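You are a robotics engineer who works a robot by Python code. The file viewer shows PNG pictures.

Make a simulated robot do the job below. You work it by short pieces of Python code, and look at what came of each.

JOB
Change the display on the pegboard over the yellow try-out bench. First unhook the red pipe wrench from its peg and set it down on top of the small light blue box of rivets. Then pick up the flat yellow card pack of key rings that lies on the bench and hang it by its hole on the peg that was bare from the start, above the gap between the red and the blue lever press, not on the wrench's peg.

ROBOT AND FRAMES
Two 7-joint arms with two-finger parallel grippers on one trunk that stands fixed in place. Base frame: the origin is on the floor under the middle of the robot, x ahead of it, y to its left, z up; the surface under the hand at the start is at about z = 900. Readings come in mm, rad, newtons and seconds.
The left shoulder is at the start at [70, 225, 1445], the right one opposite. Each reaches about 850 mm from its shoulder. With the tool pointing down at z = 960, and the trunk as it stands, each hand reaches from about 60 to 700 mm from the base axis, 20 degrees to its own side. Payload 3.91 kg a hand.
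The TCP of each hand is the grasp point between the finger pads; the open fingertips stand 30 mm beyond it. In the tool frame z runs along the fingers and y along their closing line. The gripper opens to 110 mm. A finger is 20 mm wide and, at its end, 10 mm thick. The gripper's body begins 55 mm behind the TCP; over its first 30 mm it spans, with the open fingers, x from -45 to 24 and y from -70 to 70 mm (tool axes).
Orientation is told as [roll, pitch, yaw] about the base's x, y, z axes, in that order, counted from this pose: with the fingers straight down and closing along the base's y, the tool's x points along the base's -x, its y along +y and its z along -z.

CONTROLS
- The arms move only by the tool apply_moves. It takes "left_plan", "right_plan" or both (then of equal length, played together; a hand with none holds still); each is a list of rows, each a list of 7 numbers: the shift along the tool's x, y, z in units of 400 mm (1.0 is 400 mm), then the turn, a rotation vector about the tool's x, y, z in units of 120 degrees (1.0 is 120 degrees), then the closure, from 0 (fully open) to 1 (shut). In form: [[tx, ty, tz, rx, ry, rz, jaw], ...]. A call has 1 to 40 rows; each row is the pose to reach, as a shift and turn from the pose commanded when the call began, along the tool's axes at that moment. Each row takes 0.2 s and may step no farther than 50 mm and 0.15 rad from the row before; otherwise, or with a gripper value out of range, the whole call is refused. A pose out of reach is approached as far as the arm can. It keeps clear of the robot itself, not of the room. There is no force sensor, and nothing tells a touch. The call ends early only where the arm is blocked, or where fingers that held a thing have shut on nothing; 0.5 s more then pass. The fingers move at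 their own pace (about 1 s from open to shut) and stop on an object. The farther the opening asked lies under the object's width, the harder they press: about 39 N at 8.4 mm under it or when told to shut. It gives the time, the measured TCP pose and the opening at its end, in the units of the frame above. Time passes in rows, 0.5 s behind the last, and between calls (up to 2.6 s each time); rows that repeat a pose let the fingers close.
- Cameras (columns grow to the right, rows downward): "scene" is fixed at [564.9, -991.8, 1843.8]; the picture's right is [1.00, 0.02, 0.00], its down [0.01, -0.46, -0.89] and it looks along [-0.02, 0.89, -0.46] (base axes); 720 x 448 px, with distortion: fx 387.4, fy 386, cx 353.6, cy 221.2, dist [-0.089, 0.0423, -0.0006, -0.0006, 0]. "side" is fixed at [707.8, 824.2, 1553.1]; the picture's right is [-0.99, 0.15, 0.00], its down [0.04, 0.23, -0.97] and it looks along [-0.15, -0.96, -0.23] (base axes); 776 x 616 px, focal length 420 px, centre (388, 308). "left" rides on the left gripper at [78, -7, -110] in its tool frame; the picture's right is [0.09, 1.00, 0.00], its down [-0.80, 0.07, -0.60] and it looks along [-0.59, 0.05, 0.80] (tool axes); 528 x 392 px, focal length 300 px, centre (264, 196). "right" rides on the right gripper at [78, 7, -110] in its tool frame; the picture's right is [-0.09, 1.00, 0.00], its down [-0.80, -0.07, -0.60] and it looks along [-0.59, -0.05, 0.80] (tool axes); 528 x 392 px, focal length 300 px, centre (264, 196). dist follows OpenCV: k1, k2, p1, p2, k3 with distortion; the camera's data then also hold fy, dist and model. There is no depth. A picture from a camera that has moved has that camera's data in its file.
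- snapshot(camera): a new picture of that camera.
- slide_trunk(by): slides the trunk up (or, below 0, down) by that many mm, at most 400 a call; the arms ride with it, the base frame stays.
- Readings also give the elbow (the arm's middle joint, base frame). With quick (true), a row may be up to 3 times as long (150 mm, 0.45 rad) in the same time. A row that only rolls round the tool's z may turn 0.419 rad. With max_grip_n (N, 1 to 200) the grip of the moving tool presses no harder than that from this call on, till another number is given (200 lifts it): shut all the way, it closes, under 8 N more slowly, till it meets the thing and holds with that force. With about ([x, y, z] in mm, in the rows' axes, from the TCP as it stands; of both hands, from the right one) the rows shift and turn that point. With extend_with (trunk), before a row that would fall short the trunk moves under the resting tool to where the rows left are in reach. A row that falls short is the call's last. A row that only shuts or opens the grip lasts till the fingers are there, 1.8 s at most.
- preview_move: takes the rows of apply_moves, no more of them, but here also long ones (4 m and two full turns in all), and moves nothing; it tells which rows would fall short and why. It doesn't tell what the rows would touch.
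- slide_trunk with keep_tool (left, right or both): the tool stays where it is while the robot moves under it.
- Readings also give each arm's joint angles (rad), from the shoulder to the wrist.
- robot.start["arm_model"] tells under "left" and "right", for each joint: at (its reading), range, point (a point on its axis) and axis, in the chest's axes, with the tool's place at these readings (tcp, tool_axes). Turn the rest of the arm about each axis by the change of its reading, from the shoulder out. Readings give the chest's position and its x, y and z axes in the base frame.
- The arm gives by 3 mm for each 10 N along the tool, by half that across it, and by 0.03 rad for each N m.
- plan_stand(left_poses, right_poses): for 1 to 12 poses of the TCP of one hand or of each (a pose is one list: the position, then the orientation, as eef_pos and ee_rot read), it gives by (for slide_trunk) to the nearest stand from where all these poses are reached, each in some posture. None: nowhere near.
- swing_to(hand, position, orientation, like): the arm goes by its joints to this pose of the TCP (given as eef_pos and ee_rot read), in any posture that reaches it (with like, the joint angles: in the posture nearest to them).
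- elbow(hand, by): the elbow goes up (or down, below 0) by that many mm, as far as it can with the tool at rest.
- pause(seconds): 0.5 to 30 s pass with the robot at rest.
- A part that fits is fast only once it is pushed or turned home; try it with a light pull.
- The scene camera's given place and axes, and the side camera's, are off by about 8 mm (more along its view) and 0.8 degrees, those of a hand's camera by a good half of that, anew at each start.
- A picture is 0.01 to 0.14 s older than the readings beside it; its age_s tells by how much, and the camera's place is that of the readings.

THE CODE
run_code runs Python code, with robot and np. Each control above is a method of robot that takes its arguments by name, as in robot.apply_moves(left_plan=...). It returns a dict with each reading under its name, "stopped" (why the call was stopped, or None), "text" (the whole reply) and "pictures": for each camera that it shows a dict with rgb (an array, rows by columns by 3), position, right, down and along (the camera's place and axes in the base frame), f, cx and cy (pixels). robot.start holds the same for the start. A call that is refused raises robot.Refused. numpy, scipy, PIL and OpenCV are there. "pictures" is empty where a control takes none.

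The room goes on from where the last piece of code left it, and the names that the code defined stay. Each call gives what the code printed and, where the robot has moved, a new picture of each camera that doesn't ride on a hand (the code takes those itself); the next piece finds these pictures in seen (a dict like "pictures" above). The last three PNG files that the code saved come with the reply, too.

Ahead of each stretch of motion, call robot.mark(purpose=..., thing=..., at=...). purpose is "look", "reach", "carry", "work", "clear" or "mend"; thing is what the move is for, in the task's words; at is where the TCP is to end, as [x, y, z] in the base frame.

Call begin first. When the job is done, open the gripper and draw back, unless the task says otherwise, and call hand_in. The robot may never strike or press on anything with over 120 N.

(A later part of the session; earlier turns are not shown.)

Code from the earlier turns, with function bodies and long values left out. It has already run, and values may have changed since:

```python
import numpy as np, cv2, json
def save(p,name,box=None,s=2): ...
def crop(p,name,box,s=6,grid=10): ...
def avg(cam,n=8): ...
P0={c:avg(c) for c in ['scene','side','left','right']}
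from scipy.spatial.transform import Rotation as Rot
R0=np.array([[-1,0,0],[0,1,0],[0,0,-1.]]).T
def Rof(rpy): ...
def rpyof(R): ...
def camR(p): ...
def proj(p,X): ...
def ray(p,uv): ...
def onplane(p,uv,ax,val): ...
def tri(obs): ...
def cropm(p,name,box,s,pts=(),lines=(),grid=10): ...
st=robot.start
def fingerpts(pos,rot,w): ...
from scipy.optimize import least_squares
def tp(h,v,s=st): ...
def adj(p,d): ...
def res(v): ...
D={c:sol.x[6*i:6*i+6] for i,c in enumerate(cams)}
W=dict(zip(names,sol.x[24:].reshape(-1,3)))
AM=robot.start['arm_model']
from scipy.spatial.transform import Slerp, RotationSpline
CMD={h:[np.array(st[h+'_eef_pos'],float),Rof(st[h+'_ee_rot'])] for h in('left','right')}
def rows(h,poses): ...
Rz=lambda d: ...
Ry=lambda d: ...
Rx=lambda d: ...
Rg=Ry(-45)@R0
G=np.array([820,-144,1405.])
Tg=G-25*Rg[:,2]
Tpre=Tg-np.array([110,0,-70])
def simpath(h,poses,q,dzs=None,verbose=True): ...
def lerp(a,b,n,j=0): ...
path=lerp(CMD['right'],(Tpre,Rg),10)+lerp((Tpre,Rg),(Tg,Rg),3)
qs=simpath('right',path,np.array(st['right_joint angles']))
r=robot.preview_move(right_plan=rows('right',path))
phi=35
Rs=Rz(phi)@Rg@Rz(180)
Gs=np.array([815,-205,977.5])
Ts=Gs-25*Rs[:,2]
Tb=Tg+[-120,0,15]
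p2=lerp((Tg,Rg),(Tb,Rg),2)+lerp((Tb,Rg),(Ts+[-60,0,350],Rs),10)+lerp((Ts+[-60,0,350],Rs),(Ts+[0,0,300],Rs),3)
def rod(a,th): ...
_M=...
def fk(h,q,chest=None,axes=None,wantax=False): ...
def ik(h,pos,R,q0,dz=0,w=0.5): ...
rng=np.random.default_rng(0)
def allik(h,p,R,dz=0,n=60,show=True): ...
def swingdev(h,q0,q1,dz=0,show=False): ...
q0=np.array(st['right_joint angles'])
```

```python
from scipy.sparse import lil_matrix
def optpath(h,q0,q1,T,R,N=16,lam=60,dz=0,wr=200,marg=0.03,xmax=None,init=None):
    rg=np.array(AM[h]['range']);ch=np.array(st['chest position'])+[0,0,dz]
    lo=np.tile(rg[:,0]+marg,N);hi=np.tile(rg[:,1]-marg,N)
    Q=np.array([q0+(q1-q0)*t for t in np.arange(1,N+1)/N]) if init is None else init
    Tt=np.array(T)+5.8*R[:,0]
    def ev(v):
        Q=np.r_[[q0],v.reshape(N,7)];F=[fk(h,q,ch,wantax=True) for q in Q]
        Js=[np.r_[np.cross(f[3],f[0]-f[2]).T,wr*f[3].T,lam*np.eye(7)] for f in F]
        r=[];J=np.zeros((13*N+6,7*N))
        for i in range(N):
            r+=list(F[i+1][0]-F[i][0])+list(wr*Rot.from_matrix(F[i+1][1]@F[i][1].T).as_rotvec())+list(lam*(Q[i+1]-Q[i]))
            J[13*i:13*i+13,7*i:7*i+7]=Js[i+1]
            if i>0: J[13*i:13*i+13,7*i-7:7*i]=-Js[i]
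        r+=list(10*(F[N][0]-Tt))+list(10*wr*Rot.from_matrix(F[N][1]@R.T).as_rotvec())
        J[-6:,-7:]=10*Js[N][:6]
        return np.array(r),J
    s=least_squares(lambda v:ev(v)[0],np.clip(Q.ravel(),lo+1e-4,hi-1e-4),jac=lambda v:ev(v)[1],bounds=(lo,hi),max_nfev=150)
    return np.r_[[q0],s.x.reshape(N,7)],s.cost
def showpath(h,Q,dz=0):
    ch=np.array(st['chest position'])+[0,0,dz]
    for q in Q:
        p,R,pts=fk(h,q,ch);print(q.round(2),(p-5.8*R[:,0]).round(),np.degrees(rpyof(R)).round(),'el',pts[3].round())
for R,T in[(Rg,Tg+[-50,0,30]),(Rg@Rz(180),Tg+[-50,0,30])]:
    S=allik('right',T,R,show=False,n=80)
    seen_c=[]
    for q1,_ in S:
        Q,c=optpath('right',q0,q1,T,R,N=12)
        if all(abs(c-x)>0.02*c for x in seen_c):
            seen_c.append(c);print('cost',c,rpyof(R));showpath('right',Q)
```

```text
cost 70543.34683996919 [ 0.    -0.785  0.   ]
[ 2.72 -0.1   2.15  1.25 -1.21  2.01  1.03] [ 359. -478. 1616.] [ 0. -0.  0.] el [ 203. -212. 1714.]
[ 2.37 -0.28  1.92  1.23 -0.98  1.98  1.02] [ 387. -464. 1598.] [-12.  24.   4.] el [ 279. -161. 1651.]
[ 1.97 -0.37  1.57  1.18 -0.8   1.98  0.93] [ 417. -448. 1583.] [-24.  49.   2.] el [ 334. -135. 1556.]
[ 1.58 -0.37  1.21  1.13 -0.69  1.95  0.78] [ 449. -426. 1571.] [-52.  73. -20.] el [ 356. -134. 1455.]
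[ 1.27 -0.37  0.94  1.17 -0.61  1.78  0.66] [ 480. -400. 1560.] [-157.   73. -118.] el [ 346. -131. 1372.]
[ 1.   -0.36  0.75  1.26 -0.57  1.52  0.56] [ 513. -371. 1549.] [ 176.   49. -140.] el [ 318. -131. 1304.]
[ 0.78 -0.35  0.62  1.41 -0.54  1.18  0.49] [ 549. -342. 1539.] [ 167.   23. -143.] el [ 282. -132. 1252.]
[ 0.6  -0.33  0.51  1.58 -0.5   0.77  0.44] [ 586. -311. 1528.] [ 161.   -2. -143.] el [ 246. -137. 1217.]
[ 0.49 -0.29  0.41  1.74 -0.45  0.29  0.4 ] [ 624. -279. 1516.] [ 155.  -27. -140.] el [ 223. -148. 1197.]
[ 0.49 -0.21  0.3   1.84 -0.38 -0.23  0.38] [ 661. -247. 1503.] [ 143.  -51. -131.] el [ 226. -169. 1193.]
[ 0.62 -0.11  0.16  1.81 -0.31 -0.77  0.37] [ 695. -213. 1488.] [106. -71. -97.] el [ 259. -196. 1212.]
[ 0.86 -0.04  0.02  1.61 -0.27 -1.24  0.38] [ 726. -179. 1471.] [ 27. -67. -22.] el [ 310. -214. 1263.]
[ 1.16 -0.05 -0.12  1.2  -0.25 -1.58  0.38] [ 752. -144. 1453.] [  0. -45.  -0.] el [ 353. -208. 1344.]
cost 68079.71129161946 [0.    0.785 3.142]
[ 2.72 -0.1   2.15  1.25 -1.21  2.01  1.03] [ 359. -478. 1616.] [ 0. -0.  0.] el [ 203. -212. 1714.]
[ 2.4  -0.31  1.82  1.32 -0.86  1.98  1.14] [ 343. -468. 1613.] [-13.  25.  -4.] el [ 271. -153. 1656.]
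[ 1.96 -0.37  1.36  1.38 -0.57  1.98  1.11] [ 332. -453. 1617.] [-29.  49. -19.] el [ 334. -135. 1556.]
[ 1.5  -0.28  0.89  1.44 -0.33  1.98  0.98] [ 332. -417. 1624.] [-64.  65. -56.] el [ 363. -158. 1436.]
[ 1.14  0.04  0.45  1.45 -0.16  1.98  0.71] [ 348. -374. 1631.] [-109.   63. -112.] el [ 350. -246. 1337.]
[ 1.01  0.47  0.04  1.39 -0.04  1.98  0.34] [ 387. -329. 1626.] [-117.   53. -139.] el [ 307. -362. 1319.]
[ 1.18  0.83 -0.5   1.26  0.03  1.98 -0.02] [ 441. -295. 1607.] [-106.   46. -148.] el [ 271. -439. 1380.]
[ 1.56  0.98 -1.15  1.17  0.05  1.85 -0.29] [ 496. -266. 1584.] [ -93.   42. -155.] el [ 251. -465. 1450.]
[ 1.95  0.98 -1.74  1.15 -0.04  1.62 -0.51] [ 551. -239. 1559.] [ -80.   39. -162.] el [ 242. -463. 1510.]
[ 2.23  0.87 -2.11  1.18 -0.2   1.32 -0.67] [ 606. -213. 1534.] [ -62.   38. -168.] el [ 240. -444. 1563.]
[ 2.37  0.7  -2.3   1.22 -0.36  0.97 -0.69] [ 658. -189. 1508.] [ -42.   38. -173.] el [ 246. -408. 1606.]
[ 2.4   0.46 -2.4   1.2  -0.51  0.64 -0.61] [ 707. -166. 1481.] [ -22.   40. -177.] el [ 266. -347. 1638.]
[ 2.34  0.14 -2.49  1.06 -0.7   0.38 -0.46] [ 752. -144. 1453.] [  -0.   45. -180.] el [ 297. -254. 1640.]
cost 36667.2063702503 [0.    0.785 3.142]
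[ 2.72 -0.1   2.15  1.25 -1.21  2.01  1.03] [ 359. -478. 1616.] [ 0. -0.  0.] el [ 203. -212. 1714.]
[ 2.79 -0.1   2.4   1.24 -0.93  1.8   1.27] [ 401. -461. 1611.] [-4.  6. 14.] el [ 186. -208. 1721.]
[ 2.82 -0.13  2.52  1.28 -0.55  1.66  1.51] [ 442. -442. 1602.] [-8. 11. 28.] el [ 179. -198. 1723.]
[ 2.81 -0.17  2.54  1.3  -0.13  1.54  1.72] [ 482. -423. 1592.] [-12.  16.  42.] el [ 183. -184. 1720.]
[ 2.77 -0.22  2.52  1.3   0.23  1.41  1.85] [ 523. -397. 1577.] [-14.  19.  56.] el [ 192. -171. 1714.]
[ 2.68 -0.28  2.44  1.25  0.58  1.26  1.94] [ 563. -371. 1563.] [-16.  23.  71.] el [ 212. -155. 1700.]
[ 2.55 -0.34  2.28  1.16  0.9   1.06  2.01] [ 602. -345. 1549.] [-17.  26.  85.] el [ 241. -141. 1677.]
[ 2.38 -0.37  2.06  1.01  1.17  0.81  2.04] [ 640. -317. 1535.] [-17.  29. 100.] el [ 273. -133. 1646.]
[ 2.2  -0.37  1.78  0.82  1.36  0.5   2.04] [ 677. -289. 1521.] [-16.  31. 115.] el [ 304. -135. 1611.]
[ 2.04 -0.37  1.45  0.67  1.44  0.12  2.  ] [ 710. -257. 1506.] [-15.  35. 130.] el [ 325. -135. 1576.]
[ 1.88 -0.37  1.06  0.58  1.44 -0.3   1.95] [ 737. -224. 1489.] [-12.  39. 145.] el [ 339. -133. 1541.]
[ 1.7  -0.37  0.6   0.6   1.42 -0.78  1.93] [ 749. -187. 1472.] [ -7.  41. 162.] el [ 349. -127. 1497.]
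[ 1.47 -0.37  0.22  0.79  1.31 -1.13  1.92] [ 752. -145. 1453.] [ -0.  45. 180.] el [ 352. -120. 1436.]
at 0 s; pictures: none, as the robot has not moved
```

```python
cands=[]
for T,R in [(Tg+[-60,0,35],Rg),(Tg+[-70,-20,50],Rg),(Tg+[-80,-50,60],Rg),(Tg+[-90,-80,60],Rz(10)@Rg),(Tg+[-90,-60,70],Rz(15)@Rg),(Tg+[-110,-100,80],Rz(20)@Rg),(Tg+[-110,-100,80],Rg),(Tg+[-140,-140,90],Rz(20)@Rg)]:
    print(T.round(),np.degrees(rpyof(R)).round())
    for q,pts in allik('right',T,R,show=False,n=100):
        if q[2]>-0.2 and q[4]>0.3:
            print('  ',q.round(2),[float(x) for x in swingdev('right',q0,q)]);cands.append((T,R,q))
```

```text
[ 742. -144. 1458.] [  0. -45.   0.]
   [ 1.44 -0.4   0.22  0.89  1.44 -1.12 -1.37] [350.0, 0.0, 768.0, 5.76, 1204.0]
[ 732. -164. 1473.] [  0. -45.   0.]
   [ 1.16 -0.04 -0.19  1.28  0.34 -1.67 -0.14] [389.0, 0.0, 751.0, 5.63, 1436.0]
   [ 1.38 -0.19 -0.18  0.95  1.47 -1.52 -1.22] [375.0, 0.0, 747.0, 5.74, 1316.0]
[ 722. -194. 1483.] [  0. -45.   0.]
[ 712. -224. 1483.] [  0. -45.  10.]
   [ 1.24  0.01 -0.14  1.24  1.05 -1.79 -1.04] [357.0, 0.0, 724.0, 5.78, 1314.0]
   [ 1.16 -0.03 -0.01  1.35  0.54 -1.76 -0.64] [353.0, 0.0, 729.0, 5.71, 1314.0]
   [ 2.39 -0.4   2.27  1.25  1.02  0.17 -2.59] [165.0, 0.0, 711.0, 6.19, 633.0]
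[ 712. -204. 1493.] [  0. -45.  15.]
   [ 1.27 -0.04 -0.11  1.21  1.04 -1.81 -1.1 ] [363.0, 0.0, 727.0, 5.83, 1317.0]
   [ 1.23 -0.06 -0.04  1.28  0.79 -1.79 -0.9 ] [361.0, 0.0, 730.0, 5.78, 1317.0]
   [ 1.19 -0.08  0.02  1.32  0.53 -1.77 -0.7 ] [358.0, 0.0, 732.0, 5.74, 1314.0]
   [ 2.4  -0.38  2.29  1.2   1.07  0.17 -2.61] [171.0, 0.0, 714.0, 6.27, 649.0]
   [ 2.52 -0.27  2.57  1.26  0.86  0.33 -2.79] [150.0, 0.0, 709.0, 6.34, 605.0]
[ 692. -244. 1503.] [  0. -45.  20.]
   [ 1.32  0.1  -0.16  1.19  1.26 -2.01 -1.39] [364.0, 0.0, 698.0, 5.94, 1293.0]
   [ 1.24  0.01  0.03  1.32  0.81 -1.9  -1.06] [349.0, 0.0, 708.0, 5.85, 1269.0]
   [ 1.2  -0.06  0.17  1.38  0.39 -1.87 -0.76] [343.0, 0.0, 712.0, 5.77, 1253.0]
   [ 2.49 -0.23  2.39  1.25  1.08  0.26 -2.84] [161.0, 0.0, 691.0, 6.42, 599.0]
[ 692. -244. 1503.] [  0. -45.   0.]
   [ 1.17  0.1  -0.17  1.41  0.63 -1.83 -0.49] [361.0, 0.0, 701.0, 5.65, 1345.0]
   [ 2.55 -0.4   2.43  1.38  0.82  0.32 -2.59] [134.0, 0.0, 688.0, 6.05, 556.0]
[ 662. -284. 1513.] [  0. -45.  20.]
   [ 1.2   0.08  0.08  1.43  0.7  -2.01 -1.02] [340.0, 0.0, 675.0, 5.84, 1225.0]
   [ 2.29 -0.33  1.86  1.22  1.47 -0.08 -2.73] [194.0, 0.0, 669.0, 6.35, 652.0]
at 0 s; pictures: none, as the robot has not moved
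```

```python
def ikfix(h,pos,R,q0,j,val,dz=0):
    rg=np.array(AM[h]['range']).copy();ch=np.array(st['chest position'])+[0,0,dz]
    rg[j]=[val-1e-4,val+1e-4];q0=np.array(q0,float);q0=np.clip(q0,rg[:,0]+1e-5,rg[:,1]-1e-5);pos=np.array(pos)+5.8*R[:,0]
    def f(q):
        p,Rt,_=fk(h,q,ch);return np.r_[p-pos,200*Rot.from_matrix(Rt@R.T).as_rotvec()]
    def J(q):
        p,Rt,pts,ax=fk(h,q,ch,wantax=True);return np.r_[np.cross(ax,p-pts).T,200*ax.T]
    s=least_squares(f,q0,jac=J,bounds=(rg[:,0],rg[:,1]),max_nfev=100);return s.x,np.linalg.norm(s.fun)
qa=np.array([2.3,-0.35,2.45,1.0,0.75,0.35,-2.4])
for d in [(0,0,0),(-30,0,15),(-55,0,15),(-60,-20,45),(-90,-60,70),(-110,-100,80)]:
    for j3 in (2.4,2.55):
        q,e=ikfix('right',Tg+d,Rg,qa,2,j3);print(d,q.round(2),round(e,1))
qb=np.array([1.65,0.1,2.5,0.4,0.9,0.3,0.4])
for th in (45,50):
  for ph in (25,35):
    for dz in (-150,-200,-250,-300):
        R=Rz(ph)@Ry(-th)@R0@Rz(180);T=np.array([815,-205,977.5])-25*R[:,2]
        print(th,ph,dz,[(q.round(2),round(e,1)) for q,e in [ikfix('right',T,R,qb,2,j3,dz) for j3 in (1.6,2.5)]])
```

```text
(0, 0, 0) [ 2.12 -0.38  2.4   0.8   0.7   0.4  -2.27] 0.0
(0, 0, 0) [ 2.17 -0.35  2.55  0.84  0.58  0.45 -2.4 ] 0.0
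(-30, 0, 15) [ 2.2  -0.4   2.4   0.89  0.79  0.4  -2.28] 11.8
(-30, 0, 15) [ 2.28 -0.4   2.55  1.    0.64  0.41 -2.41] 5.1
(-55, 0, 15) [ 2.25 -0.4   2.4   0.94  0.86  0.39 -2.28] 25.5
(-55, 0, 15) [ 2.33 -0.4   2.55  1.07  0.71  0.41 -2.42] 18.0
(-60, -20, 45) [ 2.32 -0.4   2.4   1.01  0.87  0.39 -2.33] 16.8
(-60, -20, 45) [ 2.4  -0.4   2.55  1.13  0.71  0.41 -2.46] 8.3
(-90, -60, 70) [ 2.45 -0.4   2.4   1.2   0.89  0.35 -2.45] 12.7
(-90, -60, 70) [ 2.54 -0.4   2.55  1.31  0.71  0.37 -2.56] 1.3
(-110, -100, 80) [ 2.53 -0.4   2.4   1.36  0.86  0.31 -2.57] 2.6
(-110, -100, 80) [ 2.61 -0.34  2.55  1.39  0.72  0.37 -2.67] 1.2
45 25 -150 [(array([ 1.4 , -0.11,  1.6 ,  0.35,  0.75, -0.47,  1.06]), np.float64(5.2)), (array([ 1.57, -0.03,  2.5 ,  0.49,  0.71,  0.05,  0.3 ]), np.float64(1.1))]
45 25 -200 [(array([ 1.49, -0.13,  1.6 ,  0.39,  0.87, -0.47,  1.02]), np.float64(8.3)), (array([ 1.69, -0.04,  2.5 ,  0.58,  0.77,  0.08,  0.3 ]), np.float64(3.3))]
45 25 -250 [(array([ 1.58, -0.24,  1.6 ,  0.6 ,  0.96, -0.51,  0.93]), np.float64(0.7)), (array([ 1.82, -0.08,  2.5 ,  0.69,  0.8 ,  0.1 ,  0.29]), np.float64(0.0))]
45 25 -300 [(array([ 1.67, -0.22,  1.6 ,  0.56,  1.05, -0.47,  0.93]), np.float64(0.0)), (array([ 1.9 , -0.08,  2.5 ,  0.7 ,  0.85,  0.16,  0.31]), np.float64(0.0))]
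45 35 -150 [(array([ 1.4 ,  0.06,  1.6 ,  0.07,  0.75, -0.49,  0.99]), np.float64(3.9)), (array([1.43, 0.12, 2.5 , 0.14, 0.84, 0.11, 0.28]), np.float64(7.5))]
45 35 -200 [(array([ 1.49, -0.01,  1.6 ,  0.22,  0.89, -0.53,  0.92]), np.float64(1.0)), (array([1.52, 0.13, 2.5 , 0.15, 0.92, 0.16, 0.32]), np.float64(2.1))]
45 35 -250 [(array([ 1.58, -0.05,  1.6 ,  0.3 ,  0.99, -0.54,  0.87]), np.float64(1.9)), (array([1.69, 0.07, 2.5 , 0.37, 0.96, 0.16, 0.26]), np.float64(2.1))]
45 35 -300 [(array([ 1.66,  0.01,  1.6 ,  0.2 ,  1.06, -0.5 ,  0.91]), np.float64(1.0)), (array([1.77, 0.07, 2.5 , 0.38, 1.01, 0.21, 0.3 ]), np.float64(2.3))]
50 25 -150 [(array([ 1.37, -0.26,  1.6 ,  0.64,  0.66, -0.63,  1.01]), np.float64(0.0)), (array([ 1.6 , -0.07,  2.5 ,  0.63,  0.68, -0.11,  0.25]), np.float64(0.0))]
50 25 -200 [(array([ 1.46, -0.3 ,  1.6 ,  0.72,  0.78, -0.63,  0.95]), np.float64(0.0)), (array([ 1.73, -0.09,  2.5 ,  0.75,  0.73, -0.09,  0.23]), np.float64(0.0))]
50 25 -250 [(array([ 1.56, -0.31,  1.6 ,  0.75,  0.89, -0.62,  0.9 ]), np.float64(0.0)), (array([ 1.84, -0.11,  2.5 ,  0.8 ,  0.77, -0.05,  0.24]), np.float64(0.1))]
50 25 -300 [(array([ 1.65, -0.3 ,  1.6 ,  0.74,  0.99, -0.58,  0.88]), np.float64(0.0)), (array([ 1.92, -0.09,  2.5 ,  0.77,  0.83,  0.04,  0.27]), np.float64(4.5))]
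50 35 -150 [(array([ 1.38, -0.06,  1.6 ,  0.32,  0.71, -0.65,  0.93]), np.float64(0.1)), (array([1.4 , 0.14, 2.5 , 0.13, 0.83, 0.01, 0.27]), np.float64(2.2))]
50 35 -200 [(array([ 1.47, -0.08,  1.6 ,  0.37,  0.84, -0.65,  0.88]), np.float64(3.6)), (array([ 1.6 ,  0.06,  2.5 ,  0.41,  0.89, -0.01,  0.19]), np.float64(0.0))]
50 35 -250 [(array([ 1.56, -0.08,  1.6 ,  0.4 ,  0.95, -0.64,  0.84]), np.float64(4.3)), (array([1.7 , 0.06, 2.5 , 0.46, 0.95, 0.04, 0.21]), np.float64(2.1))]
50 35 -300 [(array([ 1.64, -0.12,  1.6 ,  0.46,  1.05, -0.63,  0.8 ]), np.float64(0.7)), (array([1.79, 0.06, 2.5 , 0.48, 1.  , 0.1 , 0.24]), np.float64(2.4))]
at 0 s; pictures: none, as the robot has not moved
```

```python
qB=np.array([0.8,-0.05,0.05,1.7,-0.3,-1.1,0.38])
out=[]
for pitch in (-70,-90,-110):
  for yaw in (-20,0,20):
    for T in ([660,-250,1500],[660,-200,1480],[620,-330,1550],[660,-300,1560],[600,-250,1500]):
        R=Rz(yaw)@Ry(pitch)@R0
        best=None
        for j3 in (-0.3,0,0.3,0.5):
            q,e=ikfix('right',T,R,qB,2,j3)
            if e<1:
                d=[float(x) for x in swingdev('right',q0,q)]
                if best is None or d[0]<best[1][0]: best=(q,d)
        if best: out.append((best[1],pitch,yaw,T,best[0].round(2)))
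out.sort(key=lambda o:o[0][0])
for o in out[:25]: print(o)
```

```text
([167.0, 0.0, 602.0, 4.47, 879.0], -110, 0, [600, -250, 1500], array([ 0.38, -0.35,  0.3 ,  2.14, -0.35, -0.56, -0.16]))
([175.0, 0.0, 662.0, 4.48, 924.0], -110, 0, [660, -250, 1500], array([ 0.51, -0.3 ,  0.3 ,  1.91, -0.28, -0.49, -0.21]))
([177.0, 0.0, 622.0, 4.51, 817.0], -110, -20, [620, -330, 1550], array([ 0.61, -0.38,  0.3 ,  2.02,  0.11, -0.54, -0.61]))
([182.0, 0.0, 602.0, 4.4, 920.0], -110, 20, [600, -250, 1500], array([ 0.49, -0.1 ,  0.5 ,  2.02, -0.92, -0.44,  0.42]))
([183.0, 0.0, 662.0, 4.41, 1010.0], -110, 20, [660, -200, 1480], array([ 0.5 , -0.11,  0.3 ,  1.84, -0.66, -0.38,  0.22]))
([184.0, 0.0, 662.0, 4.49, 940.0], -110, -20, [660, -250, 1500], array([ 0.5 , -0.29, -0.  ,  1.86,  0.37, -0.3 , -0.54]))
([195.0, 0.0, 622.0, 4.47, 886.0], -110, 0, [620, -330, 1550], array([ 0.63, -0.14,  0.5 ,  1.99, -0.57, -0.65,  0.09]))
([197.0, 0.0, 662.0, 4.46, 1047.0], -110, 0, [660, -200, 1480], array([ 0.41, -0.13,  0.  ,  1.91,  0.01, -0.4 , -0.13]))
([207.0, 0.0, 662.0, 4.4, 1040.0], -110, 20, [660, -250, 1500], array([ 0.54,  0.1 ,  0.3 ,  1.81, -0.68, -0.32,  0.42]))
([210.0, 0.0, 662.0, 4.41, 978.0], -110, 20, [660, -300, 1560], array([ 0.77,  0.07,  0.5 ,  1.71, -0.93, -0.44,  0.46]))
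([212.0, 0.0, 660.0, 4.79, 1023.0], -90, 20, [660, -200, 1480], array([ 0.72, -0.29,  0.5 ,  1.85, -0.95, -0.96,  0.25]))
([213.0, 0.0, 660.0, 4.78, 1048.0], -90, 20, [660, -250, 1500], array([ 0.79, -0.04,  0.5 ,  1.78, -1.13, -0.86,  0.54]))
([215.0, 0.0, 662.0, 4.47, 984.0], -110, 0, [660, -300, 1560], array([ 0.65, -0.04,  0.3 ,  1.88, -0.33, -0.6 ,  0.06]))
([216.0, 0.0, 600.0, 4.77, 1030.0], -90, 20, [600, -250, 1500], array([ 0.7 ,  0.04,  0.5 ,  2.  , -1.32, -0.81,  0.85]))
([217.0, 0.0, 662.0, 4.47, 1084.0], -110, -20, [660, -200, 1480], array([ 0.49, -0.1 , -0.3 ,  1.81,  0.67, -0.27, -0.4 ]))
([226.0, 0.0, 663.0, 4.85, 1102.0], -90, 0, [660, -200, 1480], array([ 0.54, -0.2 , -0.  ,  1.97,  0.16, -0.92, -0.3 ]))
([226.0, 0.0, 622.0, 4.39, 980.0], -110, 20, [620, -330, 1550], array([ 0.63,  0.25,  0.5 ,  1.83, -0.94, -0.32,  0.66]))
([229.0, 0.0, 620.0, 4.84, 989.0], -90, 0, [620, -330, 1550], array([ 0.8 , -0.05,  0.5 ,  1.98, -0.81, -1.14,  0.35]))
([231.0, 0.0, 662.0, 4.49, 1000.0], -110, -20, [660, -300, 1560], array([ 0.65, -0.07,  0.  ,  1.86,  0.4 , -0.51, -0.39]))
([234.0, 0.0, 660.0, 4.84, 1105.0], -90, -20, [660, -200, 1480], array([ 0.65, -0.21, -0.3 ,  1.82,  0.97, -0.66, -0.7 ]))
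([244.0, 0.0, 660.0, 4.79, 1070.0], -90, 20, [660, -300, 1560], array([ 0.98,  0.16,  0.5 ,  1.64, -1.29, -0.82,  0.76]))
([245.0, 0.0, 608.0, 5.19, 1104.0], -70, 0, [600, -250, 1500], array([ 0.77, -0.17,  0.3 ,  2.06, -0.7 , -1.59,  0.35]))
([250.0, 0.0, 660.0, 4.88, 999.0], -90, -20, [660, -300, 1560], array([ 0.87, -0.19, -0.  ,  1.82,  0.83, -0.88, -0.84]))
([250.0, 0.0, 660.0, 4.83, 1068.0], -90, 0, [660, -300, 1560], array([ 0.81, -0.01,  0.3 ,  1.88, -0.44, -1.1 ,  0.17]))
([251.0, 0.0, 620.0, 4.78, 1060.0], -90, 20, [620, -330, 1550], array([ 0.88,  0.33,  0.5 ,  1.75, -1.38, -0.65,  0.96]))
at 0 s; pictures: none, as the robot has not moved
```

```python
T1=np.array([620,-250,1500.]);R1=Rz(15)@Ry(-110)@R0
for j3 in (0.3,0.4,0.5):
    q1,e=ikfix('right',T1,R1,qB,2,j3);print(q1,e,[float(x) for x in swingdev('right',q0,q1)])
q1,e=ikfix('right',T1,R1,qB,2,0.45)
print(q1);swingdev('right',q0,q1,show=True)
T2=np.array([670,-185,1485.]);R2=Rz(15)@Ry(-62)@R0
T3=Tg+[-60,0,35]
_=simpath('right',lerp((T1,R1),(T2,R2),4)+lerp((T2,R2),(T3,Rg),4)+lerp((T3,Rg),(Tg,Rg),2),q1)
def handcam(h,pos,R,corr=True):
    s=1 if h=='left' else -1
    r0=camR(P0[h])@Rof(st[h+'_ee_rot']);t0=Rof(st[h+'_ee_rot']).T@(P0[h]['position']-np.array(st[h+'_eef_pos']))
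    r=r0@R.T
    p=dict(position=np.array(pos)+R@t0,right=r[0],down=r[1],along=r[2],f=300.2,cx=264.,cy=196.)
    return adj(p,D[h]) if corr else p
for T,R in[(T1,R1),(T2,R2),(T3,Rg)]:
    print(proj(handcam('right',T,R),[W['bare_tip'],W['bare_root'],W['w_tip'],[810,-144,1505],[810,-144,1400],[815,-144,1283]]).round())
```

```text
[ 0.421  0.057  0.3    2.004 -0.604 -0.41   0.403] 0.040418554951362394 [207.0, 0.0, 622.0, 4.4, 1010.0]
[ 0.469 -0.09   0.4    1.995 -0.718 -0.46   0.306] 0.08882237952755957 [187.0, 0.0, 622.0, 4.42, 952.0]
[ 0.525 -0.219  0.5    1.985 -0.819 -0.511  0.221] 0.04764332731762203 [170.0, 0.0, 622.0, 4.43, 904.0]
[ 0.496 -0.157  0.45   1.99  -0.77  -0.486  0.262]
[ 354. -478. 1616.] z [ 0.  0. -1.] elbow [ 203. -212. 1714.] J6 [ 353. -478. 1806.]
[ 304. -539. 1578.] z [-0.39 -0.19 -0.9 ] elbow [ 257. -212. 1680.] J6 [ 379. -502. 1749.]
[ 252. -577. 1585.] z [-0.73 -0.32 -0.61] elbow [ 302. -211. 1635.] J6 [ 391. -517. 1701.]
[ 223. -592. 1627.] z [-0.91 -0.37 -0.19] elbow [ 337. -210. 1582.] J6 [ 396. -522. 1663.]
[ 229. -583. 1684.] z [-0.9  -0.35  0.26] elbow [ 360. -208. 1523.] J6 [ 400. -517. 1634.]
[ 274. -553. 1735.] z [-0.7  -0.28  0.66] elbow [ 370. -206. 1461.] J6 [ 407. -501. 1610.]
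[ 349. -508. 1760.] z [-0.37 -0.17  0.91] elbow [ 366. -203. 1397.] J6 [ 418. -474. 1587.]
[ 439. -450. 1748.] z [ 0.03 -0.06  1.  ] elbow [ 349. -200. 1336.] J6 [ 433. -439. 1558.]
[ 525. -385. 1695.] z [0.42 0.06 0.91] elbow [ 320. -196. 1280.] J6 [ 446. -396. 1523.]
[ 590. -317. 1607.] z [0.72 0.16 0.67] elbow [ 279. -191. 1230.] J6 [ 453. -348. 1479.]
[ 622. -249. 1495.] z [0.91 0.24 0.34] elbow [ 228. -187. 1191.] J6 [ 449. -296. 1430.]
0 [ 632. -234. 1496.] [ 0.57 -0.12  0.4   1.99 -0.82 -0.76  0.36] err 0.0 elbow [ 248. -198. 1203.] J5 [ 411. -312. 1409.]
1 [ 645. -218. 1492.] [ 0.7  -0.11  0.37  1.92 -0.95 -1.03  0.49] err 0.0 elbow [ 278. -198. 1229.] J5 [ 428. -307. 1446.]
2 [ 658. -201. 1489.] [ 0.88 -0.23  0.44  1.81 -1.08 -1.35  0.5 ] err 0.0 elbow [ 307. -164. 1270.] J5 [ 456. -291. 1478.]
3 [ 670. -185. 1485.] [ 1.01 -0.3   0.45  1.67 -1.05 -1.61  0.45] err 0.0 elbow [ 325. -146. 1306.] J5 [ 486. -268. 1508.]
4 [ 688. -175. 1478.] [ 1.02 -0.19  0.3   1.57 -0.96 -1.6   0.57] err 0.0 elbow [ 332. -175. 1305.] J5 [ 504. -253. 1520.]
5 [ 706. -164. 1471.] [ 1.06 -0.11  0.17  1.46 -0.87 -1.6   0.65] err 0.0 elbow [ 340. -195. 1315.] J5 [ 524. -235. 1530.]
6 [ 724. -154. 1465.] [ 1.12 -0.07  0.06  1.33 -0.79 -1.6   0.72] err 0.0 elbow [ 348. -206. 1332.] J5 [ 545. -216. 1539.]
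7 [ 742. -144. 1458.] [ 1.2  -0.04 -0.04  1.18 -0.71 -1.6   0.76] err 0.0 elbow [ 357. -212. 1355.] J5 [ 567. -196. 1548.]
8 [ 772. -144. 1440.] [ 1.25  0.   -0.13  1.03 -0.64 -1.47  0.75] err 0.0 elbow [ 361. -224. 1369.] J5 [ 590. -195. 1537.]
9 [ 802. -144. 1423.] [ 1.32  0.02 -0.21  0.85 -0.55 -1.33  0.71] err 0.0 elbow [ 365. -228. 1388.] J5 [ 612. -192. 1526.]
[[  603.   -22.]
 [  505.   -80.]
 [  330.    50.]
 [  321.   -22.]
 [  334.  -247.]
 [  381. -1187.]]
[[554. 209.]
 [445. 185.]
 [291. 249.]
 [277. 189.]
 [268.  71.]
 [255. -75.]]
[[906. 361.]
 [591. 286.]
 [287. 383.]
 [276. 280.]
 [266. 123.]
 [256. -21.]]
at 0 s; pictures: none, as the robot has not moved
```

```python
for T1,R1 in [(np.array([620,-240,1450.]),Rz(20)@Ry(-108)@R0),(np.array([620,-220,1450.]),Rz(20)@Ry(-105)@R0),(np.array([610,-220,1440.]),Rz(22)@Ry(-108)@R0)]:
    for j3 in (0.4,0.45,0.5):
        q1,e=ikfix('right',T1,R1,qB,2,j3);print(q1,round(e,1),[float(x) for x in swingdev('right',q0,q1)])
    print(proj(handcam('right',T1,R1),[W['bare_tip'],W['bare_root'],W['w_tip'],[810,-144,1505],[810,-144,1400],[815,-144,1283]]).round())
T2=np.array([680,-165,1430.]);R2=Rz(6)@Ry(-58)@R0
print(proj(handcam('right',T2,R2),[W['bare_tip'],W['bare_root'],W['w_tip'],[810,-144,1505],[810,-144,1400],[815,-144,1283]]).round())
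_=simpath('right',lerp((T1,R1),(T2,R2),4)+lerp((T2,R2),(Tg,Rg),4),q1)
```

```text
[ 0.373 -0.041  0.4    1.959 -0.783 -0.335  0.357] 0.1 [181.0, 0.0, 622.0, 4.43, 968.0]
[ 0.4   -0.106  0.45   1.953 -0.839 -0.364  0.315] 0.2 [173.0, 0.0, 622.0, 4.44, 943.0]
[ 0.429 -0.166  0.5    1.947 -0.893 -0.392  0.278] 0.0 [164.0, 0.0, 622.0, 4.44, 921.0]
[[ 520.   30.]
 [ 441.  -23.]
 [ 301.  103.]
 [ 289.   49.]
 [ 285.  -96.]
 [ 270. -500.]]
[ 0.396 -0.127  0.4    1.985 -0.814 -0.453  0.313] 0.1 [175.0, 0.0, 621.0, 4.49, 971.0]
[ 0.422 -0.19   0.45   1.98  -0.866 -0.481  0.273] 0.0 [167.0, 0.0, 621.0, 4.5, 948.0]
[ 0.45  -0.25   0.5    1.974 -0.914 -0.509  0.235] 0.1 [159.0, 0.0, 621.0, 4.51, 926.0]
[[ 502.   49.]
 [ 425.   -1.]
 [ 285.  120.]
 [ 271.   66.]
 [ 261.  -71.]
 [ 229. -426.]]
[ 0.338 -0.099  0.4    1.989 -0.819 -0.332  0.333] 0.0 [173.0, 0.0, 612.0, 4.43, 958.0]
[ 0.365 -0.163  0.45   1.983 -0.876 -0.361  0.296] 0.0 [164.0, 0.0, 612.0, 4.43, 934.0]
[ 0.394 -0.215  0.5    1.974 -0.934 -0.385  0.267] 1.0 [157.0, 0.0, 612.0, 4.44, 914.0]
[[ 484.   36.]
 [ 410.  -15.]
 [ 275.  112.]
 [ 260.   60.]
 [ 246.  -73.]
 [ 203. -426.]]
[[633. 297.]
 [496. 243.]
 [298. 331.]
 [287. 263.]
 [278. 144.]
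 [267.   6.]]
0 [ 628. -206. 1438.] [ 0.44 -0.21  0.4   2.   -0.83 -0.71  0.29] err 0.0 elbow [ 213. -170. 1186.] J5 [ 402. -293. 1361.]
1 [ 645. -192. 1435.] [ 0.52 -0.17  0.27  1.97 -0.7  -1.01  0.31] err 0.0 elbow [ 235. -181. 1197.] J5 [ 420. -267. 1397.]
2 [ 662. -179. 1432.] [ 0.65 -0.09  0.13  1.88 -0.6  -1.28  0.37] err 0.0 elbow [ 266. -200. 1217.] J5 [ 446. -243. 1434.]
3 [ 680. -165. 1430.] [ 0.8  -0.07  0.03  1.72 -0.53 -1.51  0.43] err 0.0 elbow [ 299. -206. 1250.] J5 [ 480. -217. 1471.]
4 [ 711. -160. 1428.] [ 0.9  -0.03 -0.02  1.56 -0.48 -1.5   0.46] err 0.0 elbow [ 317. -216. 1273.] J5 [ 512. -209. 1482.]
5 [ 741. -154. 1426.] [ 1.   -0.01 -0.08  1.38 -0.43 -1.47  0.48] err 0.0 elbow [ 334. -221. 1300.] J5 [ 544. -199. 1493.]
6 [ 772. -149. 1425.] [ 1.13 -0.01 -0.12  1.16 -0.38 -1.43  0.48] err 0.0 elbow [ 349. -221. 1333.] J5 [ 576. -189. 1504.]
7 [ 802. -144. 1423.] [ 1.27 -0.02 -0.17  0.9  -0.32 -1.37  0.47] err 0.0 elbow [ 362. -216. 1375.] J5 [ 607. -178. 1517.]
at 0 s; pictures: none, as the robot has not moved
```

```python
T1=np.array([620,-220,1450.]);R1=Rz(20)@Ry(-105)@R0
def rep(r,hs=('left','right')):
    print('t',r.get('time_s'),'stopped',r['stopped'])
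    for h in hs: print(h,r[h+'_eef_pos'],np.degrees(r[h+'_ee_rot']).round(1),r[h+'_gripper_width'],r[h+'_joint angles'],'elbow',r[h+'_elbow'])
    print('chest',r['chest position'])
robot.mark(purpose='reach',thing='red pipe wrench',at=[float(x) for x in Tg])
try:
    r=robot.swing_to(hand='right',position=T1.tolist(),orientation=rpyof(R1).tolist(),like=[0.396,-0.127,0.4,1.985,-0.814,-0.453,0.313])
    print(r['text']);last=r
    CMD['right']=[T1.copy(),R1.copy()]
    print('rot err',Rot.from_matrix(Rof(r['right_ee_rot'])@R1.T).as_rotvec())
    V1=avg('right',4);S1=r
    crop(V1,'a.png',(0,0,528,392),2,20)
except robot.Refused as e: print('refused',e)
```

```text
refused it found no way there; nothing moved
at 0 s; pictures: scene, side
```

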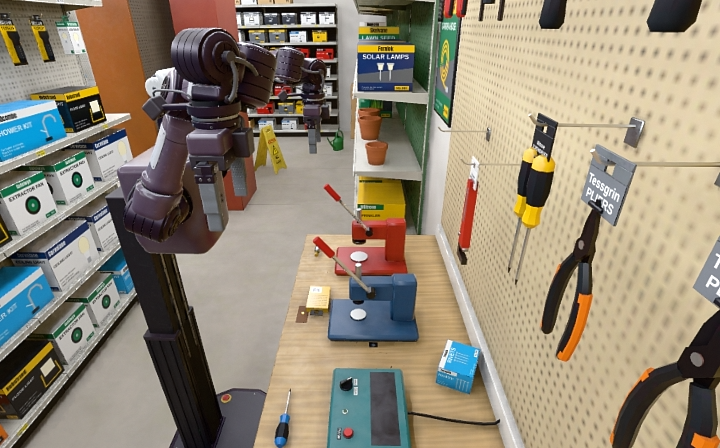

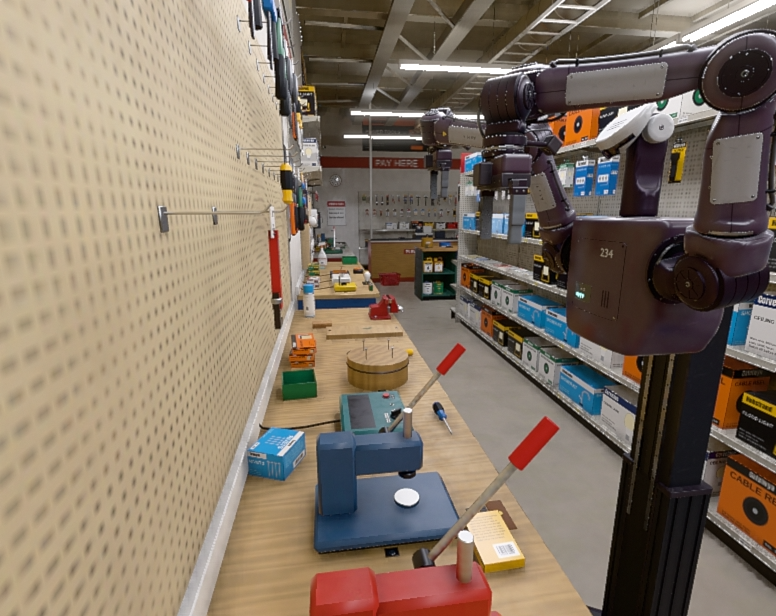

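```python
def swingdev2(h,q0,q1):
    ts=np.linspace(0,1,21);Pp=np.array([fk(h,q0+(q1-q0)*t)[0] for t in ts])
    return np.linalg.norm(Pp-(Pp[0]+(Pp[-1]-Pp[0])*ts[:,None]),axis=1).max().round()
out=[]
for pitch in (-100,-110,-120):
  for yaw in (0,20,35):
    for T in ([620,-250,1420],[620,-300,1450],[580,-300,1420],[580,-350,1450],[600,-280,1390]):
        R=Rz(yaw)@Ry(pitch)@R0
        for j2 in (0.05,):
            q,e=ikfix('right',T,R,[.4,0,.4,1.9,-.7,-.4,.3],1,j2)
            if e<1:
                d=[float(x) for x in swingdev('right',q0,q)]
                out.append((d,float(swingdev2('right',q0,q)),pitch,yaw,T,q.round(2)))
out.sort(key=lambda o:o[0][0])
for o in out[:30]: print(o)
```

```text
([159.0, 0.0, 602.0, 4.18, 855.0], 318.0, -120, 35, [600, -280, 1390], array([ 0.35,  0.05,  0.59,  1.66, -1.09,  0.21,  0.34]))
([161.0, 0.0, 582.0, 4.18, 760.0], 287.0, -120, 35, [580, -350, 1450], array([ 0.61,  0.05,  0.9 ,  1.62, -1.42,  0.02,  0.43]))
([165.0, 0.0, 602.0, 4.35, 886.0], 326.0, -110, 35, [600, -280, 1390], array([ 0.4 ,  0.05,  0.65,  1.72, -1.21, -0.01,  0.41]))
([168.0, 0.0, 622.0, 4.35, 878.0], 328.0, -110, 35, [620, -300, 1450], array([ 0.63,  0.05,  0.73,  1.64, -1.33, -0.17,  0.46]))
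([169.0, 0.0, 582.0, 4.34, 848.0], 312.0, -110, 35, [580, -300, 1420], array([ 0.46,  0.05,  0.74,  1.78, -1.32, -0.06,  0.51]))
([172.0, 0.0, 603.0, 4.21, 897.0], 329.0, -120, 20, [600, -280, 1390], array([ 0.18,  0.05,  0.41,  1.85, -0.66,  0.15,  0.3 ]))
([177.0, 0.0, 621.0, 4.52, 969.0], 354.0, -100, 35, [620, -250, 1420], array([ 0.53,  0.05,  0.58,  1.76, -1.26, -0.29,  0.53]))
([178.0, 0.0, 623.0, 4.21, 949.0], 350.0, -120, 20, [620, -250, 1420], array([ 0.25,  0.05,  0.3 ,  1.85, -0.57,  0.07,  0.3 ]))
([178.0, 0.0, 623.0, 4.21, 893.0], 334.0, -120, 20, [620, -300, 1450], array([ 0.36,  0.05,  0.48,  1.82, -0.75,  0.01,  0.34]))
([179.0, 0.0, 602.0, 4.38, 931.0], 338.0, -110, 20, [600, -280, 1390], array([ 0.2 ,  0.05,  0.46,  1.93, -0.77, -0.08,  0.37]))
([179.0, 0.0, 583.0, 4.2, 864.0], 317.0, -120, 20, [580, -300, 1420], array([ 0.19,  0.05,  0.5 ,  1.94, -0.74,  0.09,  0.38]))
([182.0, 0.0, 582.0, 4.39, 834.0], 307.0, -110, 20, [580, -350, 1450], array([ 0.44,  0.05,  0.76,  1.91, -1.13, -0.2 ,  0.5 ]))
([183.0, 0.0, 603.0, 4.24, 943.0], 343.0, -120, 0, [600, -280, 1390], array([ 0.07,  0.05,  0.15,  1.96, -0.12,  0.07,  0.1 ]))
([184.0, 0.0, 581.0, 4.58, 863.0], 313.0, -100, 20, [580, -350, 1450], array([ 0.57,  0.05,  0.82,  1.91, -1.34, -0.44,  0.6 ]))
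([186.0, 0.0, 622.0, 4.39, 983.0], 359.0, -110, 20, [620, -250, 1420], array([ 0.28,  0.05,  0.35,  1.92, -0.68, -0.17,  0.36]))
([190.0, 0.0, 623.0, 4.24, 995.0], 365.0, -120, 0, [620, -250, 1420], array([ 0.17,  0.05,  0.05,  1.94, -0.03, -0.01,  0.06]))
([191.0, 0.0, 583.0, 4.23, 913.0], 332.0, -120, 0, [580, -300, 1420], array([ 0.06,  0.05,  0.24,  2.06, -0.19, -0.02,  0.15]))
([192.0, 0.0, 623.0, 4.25, 942.0], 349.0, -120, 0, [620, -300, 1450], array([ 0.24,  0.05,  0.22,  1.95, -0.2 , -0.08,  0.13]))
([193.0, 0.0, 583.0, 4.24, 859.0], 317.0, -120, 0, [580, -350, 1450], array([ 0.17,  0.05,  0.42,  2.03, -0.38, -0.08,  0.23]))
([194.0, 0.0, 602.0, 4.42, 984.0], 355.0, -110, 0, [600, -280, 1390], array([ 0.07,  0.05,  0.17,  2.05, -0.15, -0.2 ,  0.12]))
([200.0, 0.0, 582.0, 4.41, 950.0], 343.0, -110, 0, [580, -300, 1420], array([ 0.08,  0.05,  0.26,  2.14, -0.25, -0.28,  0.19]))
([200.0, 0.0, 582.0, 4.42, 891.0], 326.0, -110, 0, [580, -350, 1450], array([ 0.21,  0.05,  0.47,  2.1 , -0.49, -0.34,  0.29]))
([201.0, 0.0, 622.0, 4.42, 1037.0], 378.0, -110, 0, [620, -250, 1420], array([ 0.17,  0.05,  0.06,  2.03, -0.05, -0.28,  0.07]))
([202.0, 0.0, 622.0, 4.43, 980.0], 360.0, -110, 0, [620, -300, 1450], array([ 0.26,  0.05,  0.25,  2.02, -0.26, -0.35,  0.16]))
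([205.0, 0.0, 581.0, 4.61, 922.0], 333.0, -100, 0, [580, -350, 1450], array([ 0.29,  0.05,  0.51,  2.14, -0.64, -0.6 ,  0.38]))
([211.0, 0.0, 621.0, 4.61, 1015.0], 371.0, -100, 0, [620, -300, 1450], array([ 0.31,  0.05,  0.27,  2.07, -0.34, -0.62,  0.21]))
([212.0, 0.0, 622.0, 4.61, 1077.0], 391.0, -100, 0, [620, -250, 1420], array([ 0.21,  0.05,  0.07,  2.09, -0.09, -0.55,  0.09]))
at 0 s; pictures: none, as the robot has not moved
```

```python
T1=np.array([620,-225,1450.]);R1=Rz(20)@Ry(-102)@R0
q1,e=ikfix('right',T1,R1,qB,2,0.35)
Q,c=optpath('right',q0,q1,T1,R1,N=20,lam=120,wr=120,marg=0.08)
showpath('right',Q)
def q2poses(h,Q,j=0,dz=0):
    ch=np.array(st['chest position'])+[0,0,dz];o=[]
    for q in Q:
        p,R,_=fk(h,q,ch);o.append((p-5.8*R[:,0],R,j))
    return o
pa=q2poses('right',Q[1:])
full=pa+lerp(pa[-1],(T2,R2),3)+lerp((T2,R2),(Tg,Rg),3)
try: print(robot.preview_move(right_plan=rows('right',full))['text'])
except robot.Refused as e: print(e)
```

```text
[ 2.72 -0.1   2.15  1.25 -1.21  2.01  1.03] [ 359. -478. 1616.] [ 0. -0.  0.] el [ 203. -212. 1714.]
[ 2.55 -0.18  2.06  1.22 -1.23  1.93  0.96] [ 372. -482. 1608.] [-11.  11.   1.] el [ 243. -188. 1687.]
[ 2.38 -0.25  1.95  1.2  -1.25  1.86  0.89] [ 384. -485. 1600.] [-21.  22.  -1.] el [ 280. -170. 1652.]
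[ 2.2  -0.29  1.84  1.18 -1.27  1.8   0.82] [ 396. -486. 1593.] [-32.  33.  -4.] el [ 310. -157. 1612.]
[ 2.02 -0.32  1.73  1.16 -1.3   1.72  0.76] [ 409. -488. 1586.] [-45.  43. -12.] el [ 334. -150. 1567.]
[ 1.84 -0.32  1.62  1.14 -1.34  1.64  0.7 ] [ 421. -488. 1580.] [-63.  52. -24.] el [ 351. -149. 1521.]
[ 1.67 -0.32  1.52  1.14 -1.36  1.54  0.65] [ 433. -483. 1574.] [-87.  58. -44.] el [ 359. -149. 1475.]
[ 1.51 -0.32  1.43  1.15 -1.38  1.44  0.6 ] [ 445. -473. 1568.] [-116.   58.  -70.] el [ 361. -149. 1431.]
[ 1.37 -0.32  1.35  1.18 -1.39  1.32  0.57] [ 457. -460. 1562.] [-141.   53.  -91.] el [ 356. -149. 1391.]
[ 1.24 -0.32  1.29  1.23 -1.39  1.19  0.53] [ 470. -445. 1556.] [-158.   44. -106.] el [ 347. -149. 1356.]
[ 1.13 -0.32  1.24  1.28 -1.38  1.06  0.5 ] [ 483. -427. 1549.] [-169.   34. -115.] el [ 336. -148. 1326.]
[ 1.03 -0.32  1.19  1.35 -1.37  0.92  0.47] [ 497. -408. 1542.] [-176.   22. -122.] el [ 322. -148. 1300.]
[ 0.93 -0.32  1.14  1.42 -1.35  0.78  0.45] [ 511. -389. 1534.] [ 178.   11. -126.] el [ 308. -148. 1278.]
[ 0.85 -0.32  1.1   1.49 -1.33  0.63  0.42] [ 526. -369. 1525.] [ 175.   -1. -130.] el [ 294. -147. 1260.]
[ 0.78 -0.32  1.05  1.57 -1.3   0.48  0.4 ] [ 541. -348. 1516.] [ 172.  -13. -133.] el [ 281. -147. 1245.]
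[ 0.71 -0.32  0.99  1.66 -1.27  0.32  0.37] [ 556. -328. 1507.] [ 170.  -24. -136.] el [ 268. -146. 1232.]
[ 0.66 -0.32  0.93  1.74 -1.24  0.15  0.35] [ 570. -307. 1497.] [ 169.  -36. -139.] el [ 257. -146. 1222.]
[ 0.61 -0.32  0.86  1.81 -1.2  -0.03  0.33] [ 584. -287. 1486.] [ 169.  -47. -142.] el [ 247. -145. 1215.]
[ 0.57 -0.32  0.78  1.88 -1.15 -0.21  0.3 ] [ 598. -266. 1475.] [ 170.  -57. -145.] el [ 239. -144. 1209.]
[ 0.54 -0.32  0.7   1.93 -1.1  -0.41  0.27] [ 610. -246. 1463.] [ 173.  -68. -150.] el [ 233. -143. 1205.]
[ 0.53 -0.32  0.6   1.97 -1.03 -0.62  0.23] [ 620. -225. 1450.] [ 180.  -78. -160.] el [ 230. -141. 1204.]
right hand would fall short: row 3, 13 (row 3: the arm would meet the robot's body; short by 7.0 mm and 0.122 rad; another posture of the arm reaches the last pose; with extend_with the robot looks for a place from which the rows are in reach)
at 0 s; pictures: scene, side
```

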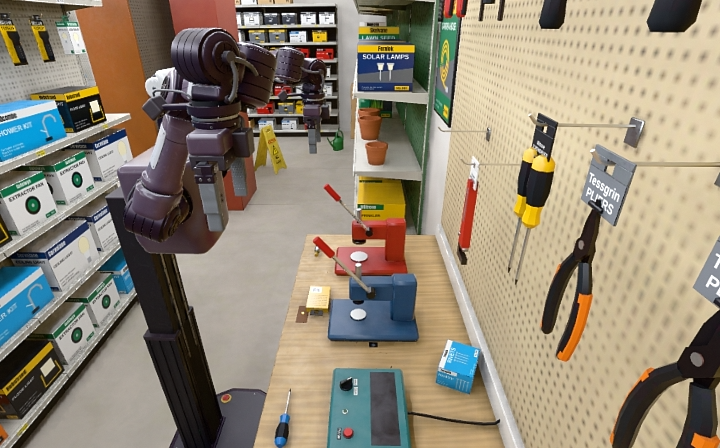

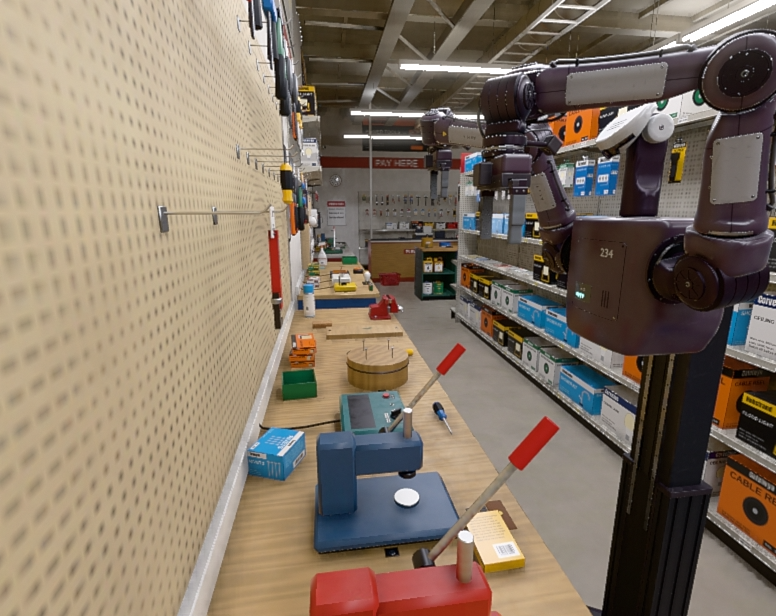

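```python
def rows(h,poses):
    p0,Rc=CMD[h];o=[];prev=np.zeros(3)
    for p,R,j in poses:
        v=Rot.from_matrix(Rc.T@R).as_rotvec();n=np.linalg.norm(v)
        if n>1e-6:
            v2=v*(1-2*np.pi/n)
            if np.linalg.norm(v2-prev)<np.linalg.norm(v-prev): v=v2
        prev=v
        o.append(list(map(float,np.r_[Rc.T@(np.array(p)-p0)/400,v/np.radians(120),j])))
    return o
def prev(h,poses):
    try: return robot.preview_move(**{h+'_plan':rows(h,poses)})['text']
    except robot.Refused as e: return 'REFUSED '+str(e)
def optpath2(h,q0,q1,T,R,lo,hi,N=16,lam=60,dz=0,wr=200):
    ch=np.array(st['chest position'])+[0,0,dz]
    Q=np.array([q0+(q1-q0)*t for t in np.arange(1,N+1)/N]);Tt=np.array(T)+5.8*R[:,0]
    def ev(v):
        Q=np.r_[[q0],v.reshape(N,7)];F=[fk(h,q,ch,wantax=True) for q in Q]
        Js=[np.r_[np.cross(f[3],f[0]-f[2]).T,wr*f[3].T,lam*np.eye(7)] for f in F]
        r=[];J=np.zeros((13*N+6,7*N))
        for i in range(N):
            r+=list(F[i+1][0]-F[i][0])+list(wr*Rot.from_matrix(F[i+1][1]@F[i][1].T).as_rotvec())+list(lam*(Q[i+1]-Q[i]))
            J[13*i:13*i+13,7*i:7*i+7]=Js[i+1]
            if i>0: J[13*i:13*i+13,7*i-7:7*i]=-Js[i]
        r+=list(10*(F[N][0]-Tt))+list(10*wr*Rot.from_matrix(F[N][1]@R.T).as_rotvec())
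        J[-6:,-7:]=10*Js[N][:6]
        return np.array(r),J
    lo=lo.ravel();hi=hi.ravel()
    s=least_squares(lambda v:ev(v)[0],np.clip(Q.ravel(),lo+1e-4,hi-1e-4),jac=lambda v:ev(v)[1],bounds=(lo,hi),max_nfev=150)
    return np.r_[[q0],s.x.reshape(N,7)],s.cost
rg=np.array(AM['right']['range']);N=20;t=np.arange(1,N+1)/N
VAR={}
for name,j2lo,j6rate,j7lo in [('a',-0.1,1.0,None),('b',-0.3,3.0,None),('c',-0.1,3.0,None),('d',-0.1,2.0,1.0),('e',0.0,3.5,1.0)]:
    lo=np.tile(rg[:,0]+.1,(N,1));hi=np.tile(rg[:,1]-.1,(N,1))
    lo[:,1]=j2lo;hi[:,5]=np.maximum(2.0-j6rate*t,1.2)
    if j7lo: lo[:6,6]=j7lo
    Q,c=optpath2('right',q0,q1,T1,R1,lo,hi,N=N,lam=120,wr=120)
    pa=q2poses('right',Q[1:]);VAR[name]=Q
    print(name,round(c),prev('right',pa+lerp(pa[-1],(T2,R2),3)+lerp((T2,R2),(Tg,Rg),3)))
```

```text
a 22289 every row is in reach
b 20673 every row is in reach
c 23686 every row is in reach
d 23074 every row is in reach
e 26899 every row is in reach
at 0 s; pictures: scene, side
```

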